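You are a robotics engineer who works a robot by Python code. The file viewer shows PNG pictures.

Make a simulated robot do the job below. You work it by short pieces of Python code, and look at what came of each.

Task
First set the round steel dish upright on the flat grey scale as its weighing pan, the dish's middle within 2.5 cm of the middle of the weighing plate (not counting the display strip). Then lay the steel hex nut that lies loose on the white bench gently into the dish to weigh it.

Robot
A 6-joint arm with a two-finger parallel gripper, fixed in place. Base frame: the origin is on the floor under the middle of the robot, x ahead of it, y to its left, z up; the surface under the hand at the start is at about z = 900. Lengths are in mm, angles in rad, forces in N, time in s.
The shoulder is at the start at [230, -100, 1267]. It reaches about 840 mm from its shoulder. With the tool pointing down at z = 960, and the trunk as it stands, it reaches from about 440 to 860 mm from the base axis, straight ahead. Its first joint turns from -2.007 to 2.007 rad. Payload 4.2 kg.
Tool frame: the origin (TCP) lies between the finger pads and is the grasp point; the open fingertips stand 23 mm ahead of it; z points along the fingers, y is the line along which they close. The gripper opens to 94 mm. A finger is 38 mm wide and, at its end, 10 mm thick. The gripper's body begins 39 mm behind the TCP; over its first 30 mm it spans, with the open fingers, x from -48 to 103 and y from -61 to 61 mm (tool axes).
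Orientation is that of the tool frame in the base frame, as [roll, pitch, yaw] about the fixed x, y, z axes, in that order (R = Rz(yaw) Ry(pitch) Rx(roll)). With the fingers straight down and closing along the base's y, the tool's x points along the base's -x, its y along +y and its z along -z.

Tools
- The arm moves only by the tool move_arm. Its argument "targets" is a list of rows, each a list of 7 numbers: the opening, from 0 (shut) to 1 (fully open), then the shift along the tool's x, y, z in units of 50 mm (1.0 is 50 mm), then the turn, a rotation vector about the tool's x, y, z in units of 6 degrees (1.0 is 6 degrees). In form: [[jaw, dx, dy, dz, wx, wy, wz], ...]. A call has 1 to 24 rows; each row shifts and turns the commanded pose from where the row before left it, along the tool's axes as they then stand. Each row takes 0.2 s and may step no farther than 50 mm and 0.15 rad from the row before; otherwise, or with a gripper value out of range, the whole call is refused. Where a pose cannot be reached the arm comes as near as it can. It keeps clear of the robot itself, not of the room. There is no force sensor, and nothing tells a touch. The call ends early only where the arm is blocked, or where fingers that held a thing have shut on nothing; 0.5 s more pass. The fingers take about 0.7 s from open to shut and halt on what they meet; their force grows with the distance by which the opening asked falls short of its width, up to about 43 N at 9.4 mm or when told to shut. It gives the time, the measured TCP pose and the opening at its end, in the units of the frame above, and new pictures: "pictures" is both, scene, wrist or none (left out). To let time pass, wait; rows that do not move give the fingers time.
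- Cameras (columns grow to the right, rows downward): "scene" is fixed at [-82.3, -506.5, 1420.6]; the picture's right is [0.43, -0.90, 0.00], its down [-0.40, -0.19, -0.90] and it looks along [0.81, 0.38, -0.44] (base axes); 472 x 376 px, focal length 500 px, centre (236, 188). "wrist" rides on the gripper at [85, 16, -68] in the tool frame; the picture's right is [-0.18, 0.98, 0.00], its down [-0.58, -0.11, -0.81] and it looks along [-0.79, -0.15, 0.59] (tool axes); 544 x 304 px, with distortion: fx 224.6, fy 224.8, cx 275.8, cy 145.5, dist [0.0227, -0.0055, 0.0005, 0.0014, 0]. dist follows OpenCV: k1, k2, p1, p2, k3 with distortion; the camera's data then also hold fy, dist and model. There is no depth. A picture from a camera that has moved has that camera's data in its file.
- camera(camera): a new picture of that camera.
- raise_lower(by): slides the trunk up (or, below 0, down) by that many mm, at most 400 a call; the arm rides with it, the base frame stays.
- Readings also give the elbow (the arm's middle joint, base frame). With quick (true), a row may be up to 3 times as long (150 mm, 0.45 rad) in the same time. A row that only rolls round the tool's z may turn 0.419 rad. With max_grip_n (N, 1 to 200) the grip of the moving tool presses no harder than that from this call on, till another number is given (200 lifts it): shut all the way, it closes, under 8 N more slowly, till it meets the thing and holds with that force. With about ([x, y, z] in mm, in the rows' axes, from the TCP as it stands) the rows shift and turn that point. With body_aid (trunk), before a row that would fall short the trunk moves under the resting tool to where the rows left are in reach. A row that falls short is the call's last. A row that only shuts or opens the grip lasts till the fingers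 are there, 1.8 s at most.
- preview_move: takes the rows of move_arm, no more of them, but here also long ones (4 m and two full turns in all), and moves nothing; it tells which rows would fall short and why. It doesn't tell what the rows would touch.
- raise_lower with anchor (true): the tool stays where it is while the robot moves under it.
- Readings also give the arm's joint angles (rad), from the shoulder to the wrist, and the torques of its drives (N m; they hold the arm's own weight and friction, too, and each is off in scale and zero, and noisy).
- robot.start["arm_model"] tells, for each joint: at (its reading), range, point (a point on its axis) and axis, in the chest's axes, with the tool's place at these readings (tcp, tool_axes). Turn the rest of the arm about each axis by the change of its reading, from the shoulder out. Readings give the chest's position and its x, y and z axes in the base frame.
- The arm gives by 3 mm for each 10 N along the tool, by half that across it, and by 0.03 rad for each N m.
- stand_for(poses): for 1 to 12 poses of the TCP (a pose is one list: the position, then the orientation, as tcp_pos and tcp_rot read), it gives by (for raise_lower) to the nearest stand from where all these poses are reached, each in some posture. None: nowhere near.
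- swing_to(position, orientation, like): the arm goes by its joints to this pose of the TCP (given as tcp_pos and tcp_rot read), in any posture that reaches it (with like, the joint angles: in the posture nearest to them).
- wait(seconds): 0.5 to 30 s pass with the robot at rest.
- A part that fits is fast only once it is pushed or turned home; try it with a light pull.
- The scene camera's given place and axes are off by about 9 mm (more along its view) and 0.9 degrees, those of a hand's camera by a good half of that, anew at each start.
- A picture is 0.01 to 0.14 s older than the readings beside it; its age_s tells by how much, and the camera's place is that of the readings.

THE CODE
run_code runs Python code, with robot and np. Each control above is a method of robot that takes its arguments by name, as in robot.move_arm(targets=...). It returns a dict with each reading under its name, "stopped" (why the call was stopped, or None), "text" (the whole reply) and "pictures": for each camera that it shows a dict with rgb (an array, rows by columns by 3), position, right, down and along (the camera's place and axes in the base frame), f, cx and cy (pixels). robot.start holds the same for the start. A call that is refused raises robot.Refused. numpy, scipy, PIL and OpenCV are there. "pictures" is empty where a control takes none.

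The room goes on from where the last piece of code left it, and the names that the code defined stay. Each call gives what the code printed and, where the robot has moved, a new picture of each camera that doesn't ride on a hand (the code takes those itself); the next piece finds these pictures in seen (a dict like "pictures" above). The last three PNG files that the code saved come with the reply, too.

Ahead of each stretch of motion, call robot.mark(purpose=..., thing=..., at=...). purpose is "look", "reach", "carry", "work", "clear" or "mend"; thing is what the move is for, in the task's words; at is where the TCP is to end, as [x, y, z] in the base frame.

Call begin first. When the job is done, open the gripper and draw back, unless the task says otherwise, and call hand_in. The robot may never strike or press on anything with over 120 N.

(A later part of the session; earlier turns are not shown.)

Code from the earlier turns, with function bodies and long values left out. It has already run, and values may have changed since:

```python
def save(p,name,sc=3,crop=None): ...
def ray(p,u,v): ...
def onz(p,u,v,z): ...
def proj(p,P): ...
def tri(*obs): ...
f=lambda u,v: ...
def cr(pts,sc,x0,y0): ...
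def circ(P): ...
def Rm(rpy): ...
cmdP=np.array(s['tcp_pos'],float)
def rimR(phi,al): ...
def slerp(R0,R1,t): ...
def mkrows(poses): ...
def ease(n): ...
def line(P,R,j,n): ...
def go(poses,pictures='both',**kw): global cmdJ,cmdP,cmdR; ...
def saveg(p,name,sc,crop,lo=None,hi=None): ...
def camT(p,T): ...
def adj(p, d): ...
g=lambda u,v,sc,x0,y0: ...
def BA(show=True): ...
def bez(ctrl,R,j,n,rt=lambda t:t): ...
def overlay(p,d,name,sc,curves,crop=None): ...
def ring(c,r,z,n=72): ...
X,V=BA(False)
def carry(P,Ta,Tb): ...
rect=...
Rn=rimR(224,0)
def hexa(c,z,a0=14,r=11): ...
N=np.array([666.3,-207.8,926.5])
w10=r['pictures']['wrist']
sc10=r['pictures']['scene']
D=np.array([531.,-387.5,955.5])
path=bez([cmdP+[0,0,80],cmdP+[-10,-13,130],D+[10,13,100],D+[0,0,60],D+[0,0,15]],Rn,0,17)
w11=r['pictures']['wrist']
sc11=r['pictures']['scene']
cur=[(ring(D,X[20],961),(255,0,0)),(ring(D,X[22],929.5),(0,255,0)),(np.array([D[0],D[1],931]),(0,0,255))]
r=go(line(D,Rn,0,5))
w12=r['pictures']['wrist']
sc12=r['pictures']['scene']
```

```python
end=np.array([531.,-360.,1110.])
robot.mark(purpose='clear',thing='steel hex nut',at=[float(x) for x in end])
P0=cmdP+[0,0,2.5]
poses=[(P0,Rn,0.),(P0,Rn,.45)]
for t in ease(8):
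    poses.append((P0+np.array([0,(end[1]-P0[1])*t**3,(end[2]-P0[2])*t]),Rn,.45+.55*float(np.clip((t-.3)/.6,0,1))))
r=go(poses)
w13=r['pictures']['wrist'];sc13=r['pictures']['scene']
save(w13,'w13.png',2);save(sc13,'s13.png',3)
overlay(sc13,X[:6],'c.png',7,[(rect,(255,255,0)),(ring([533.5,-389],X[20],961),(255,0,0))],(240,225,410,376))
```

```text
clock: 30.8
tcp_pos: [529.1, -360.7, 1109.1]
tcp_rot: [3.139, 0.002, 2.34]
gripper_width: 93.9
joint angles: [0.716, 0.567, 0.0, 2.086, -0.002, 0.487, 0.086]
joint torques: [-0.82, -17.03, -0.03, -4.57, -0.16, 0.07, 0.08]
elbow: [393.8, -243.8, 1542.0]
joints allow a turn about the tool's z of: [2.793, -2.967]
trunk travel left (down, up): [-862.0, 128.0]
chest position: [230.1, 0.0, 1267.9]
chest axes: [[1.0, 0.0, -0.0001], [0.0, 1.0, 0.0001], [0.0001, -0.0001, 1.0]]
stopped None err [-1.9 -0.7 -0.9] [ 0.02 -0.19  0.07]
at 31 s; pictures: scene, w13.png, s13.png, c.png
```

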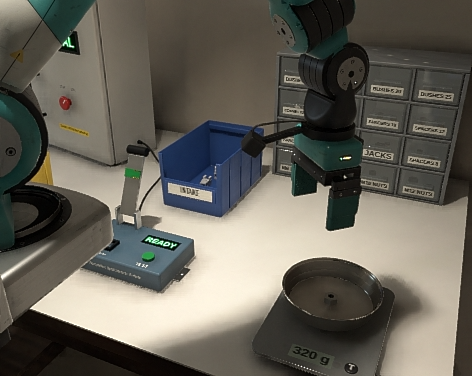

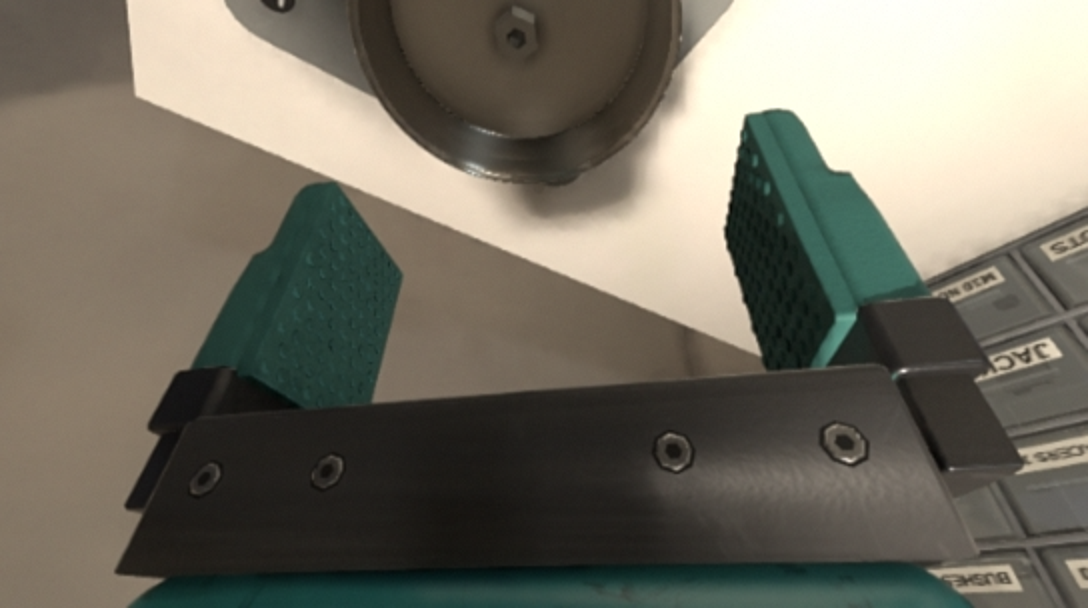

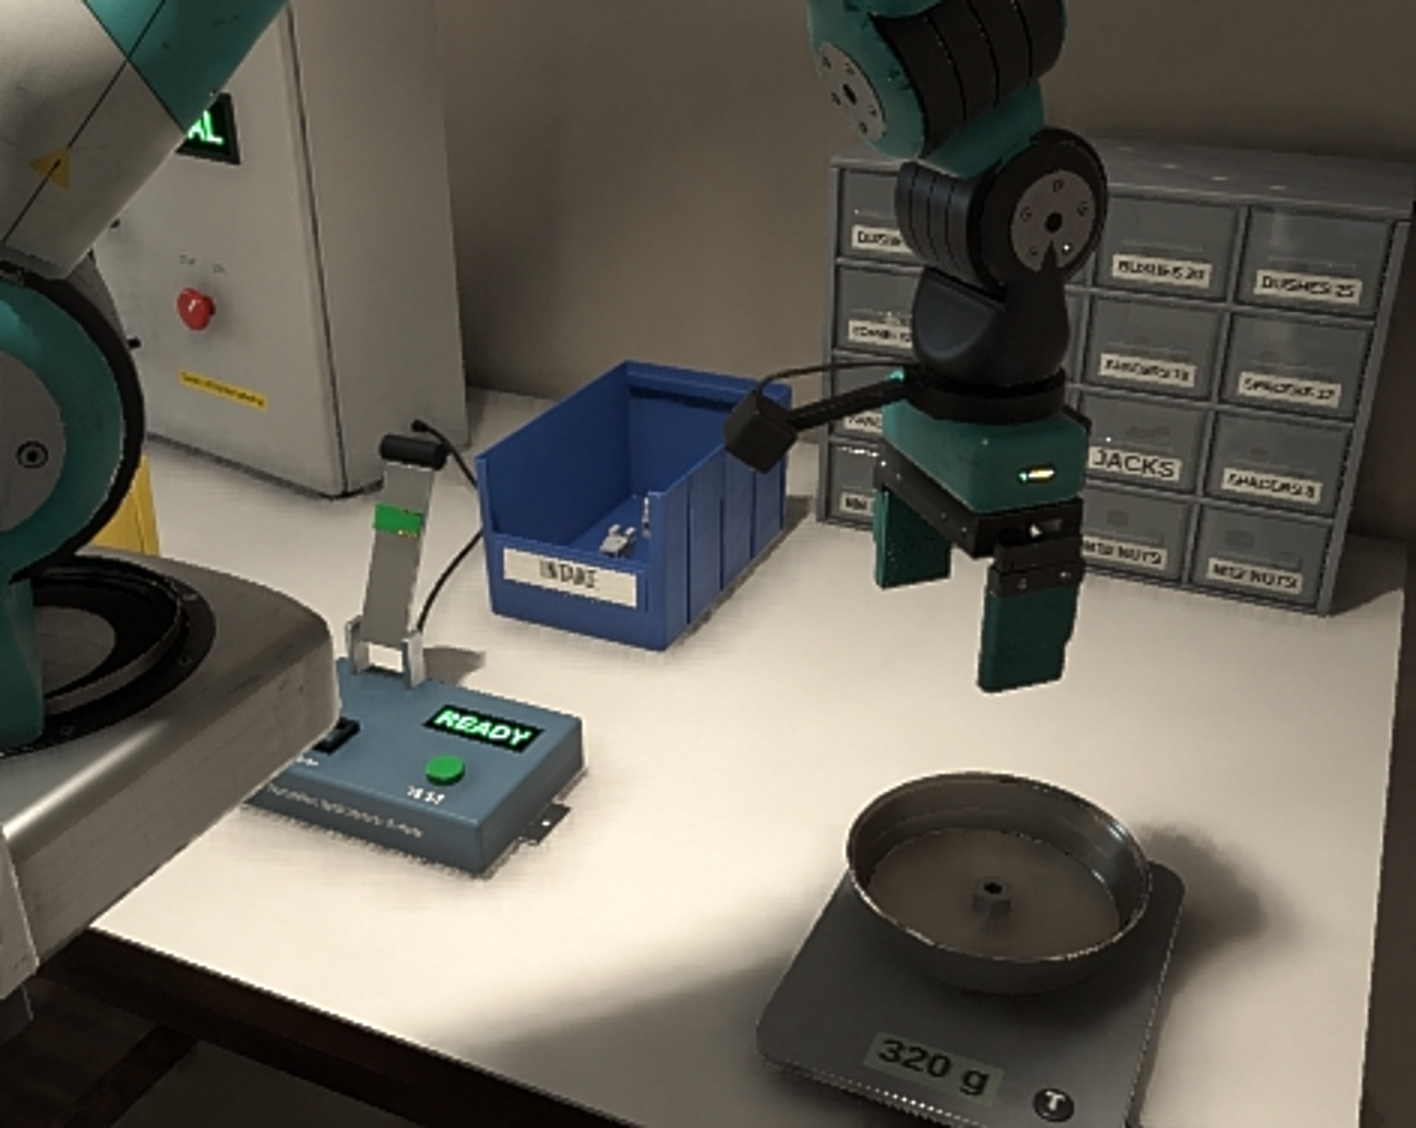

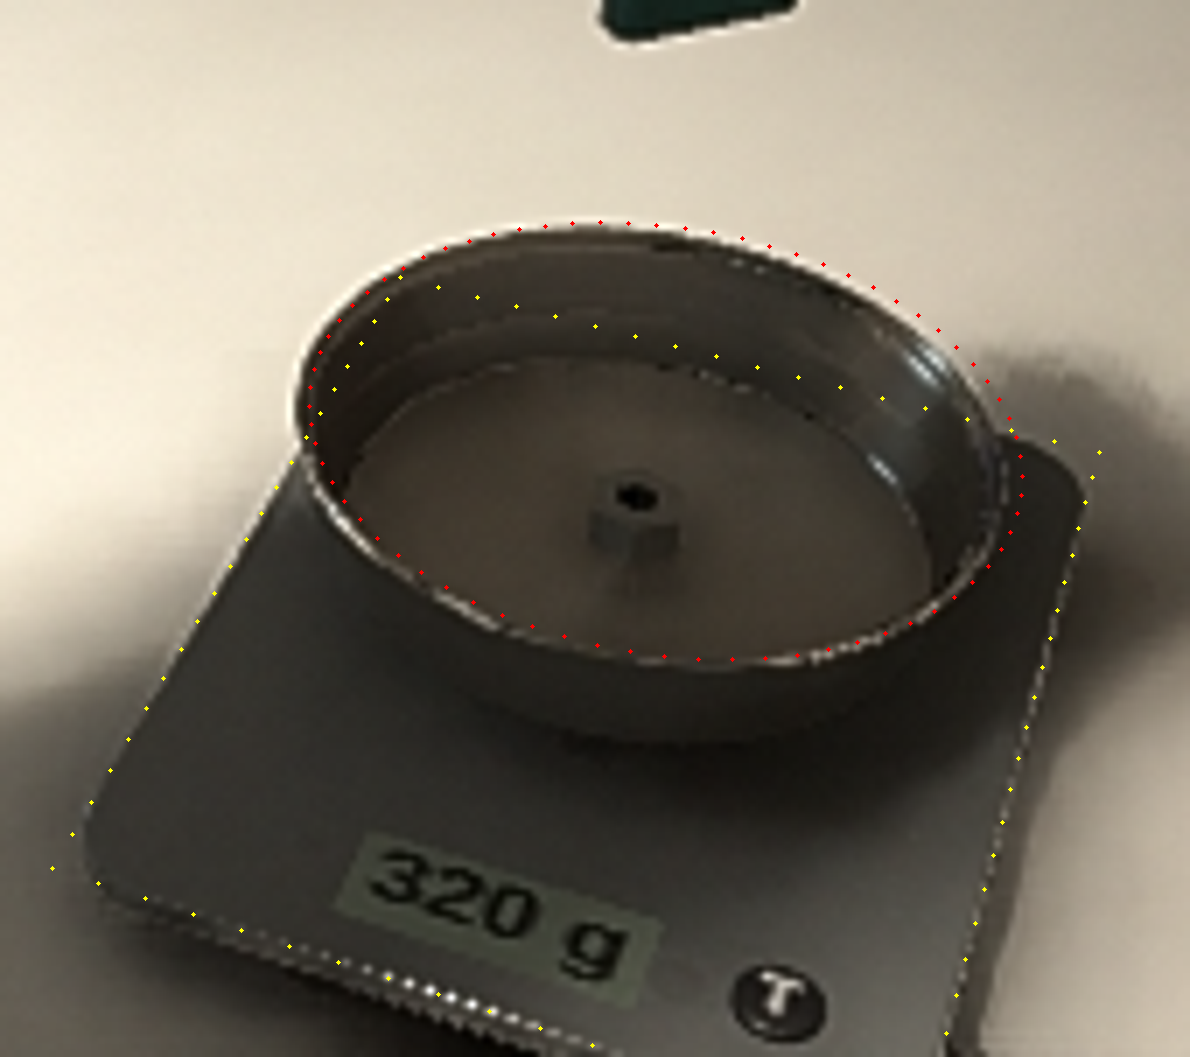

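Request:
hand_in()

```text
Handed in.
```

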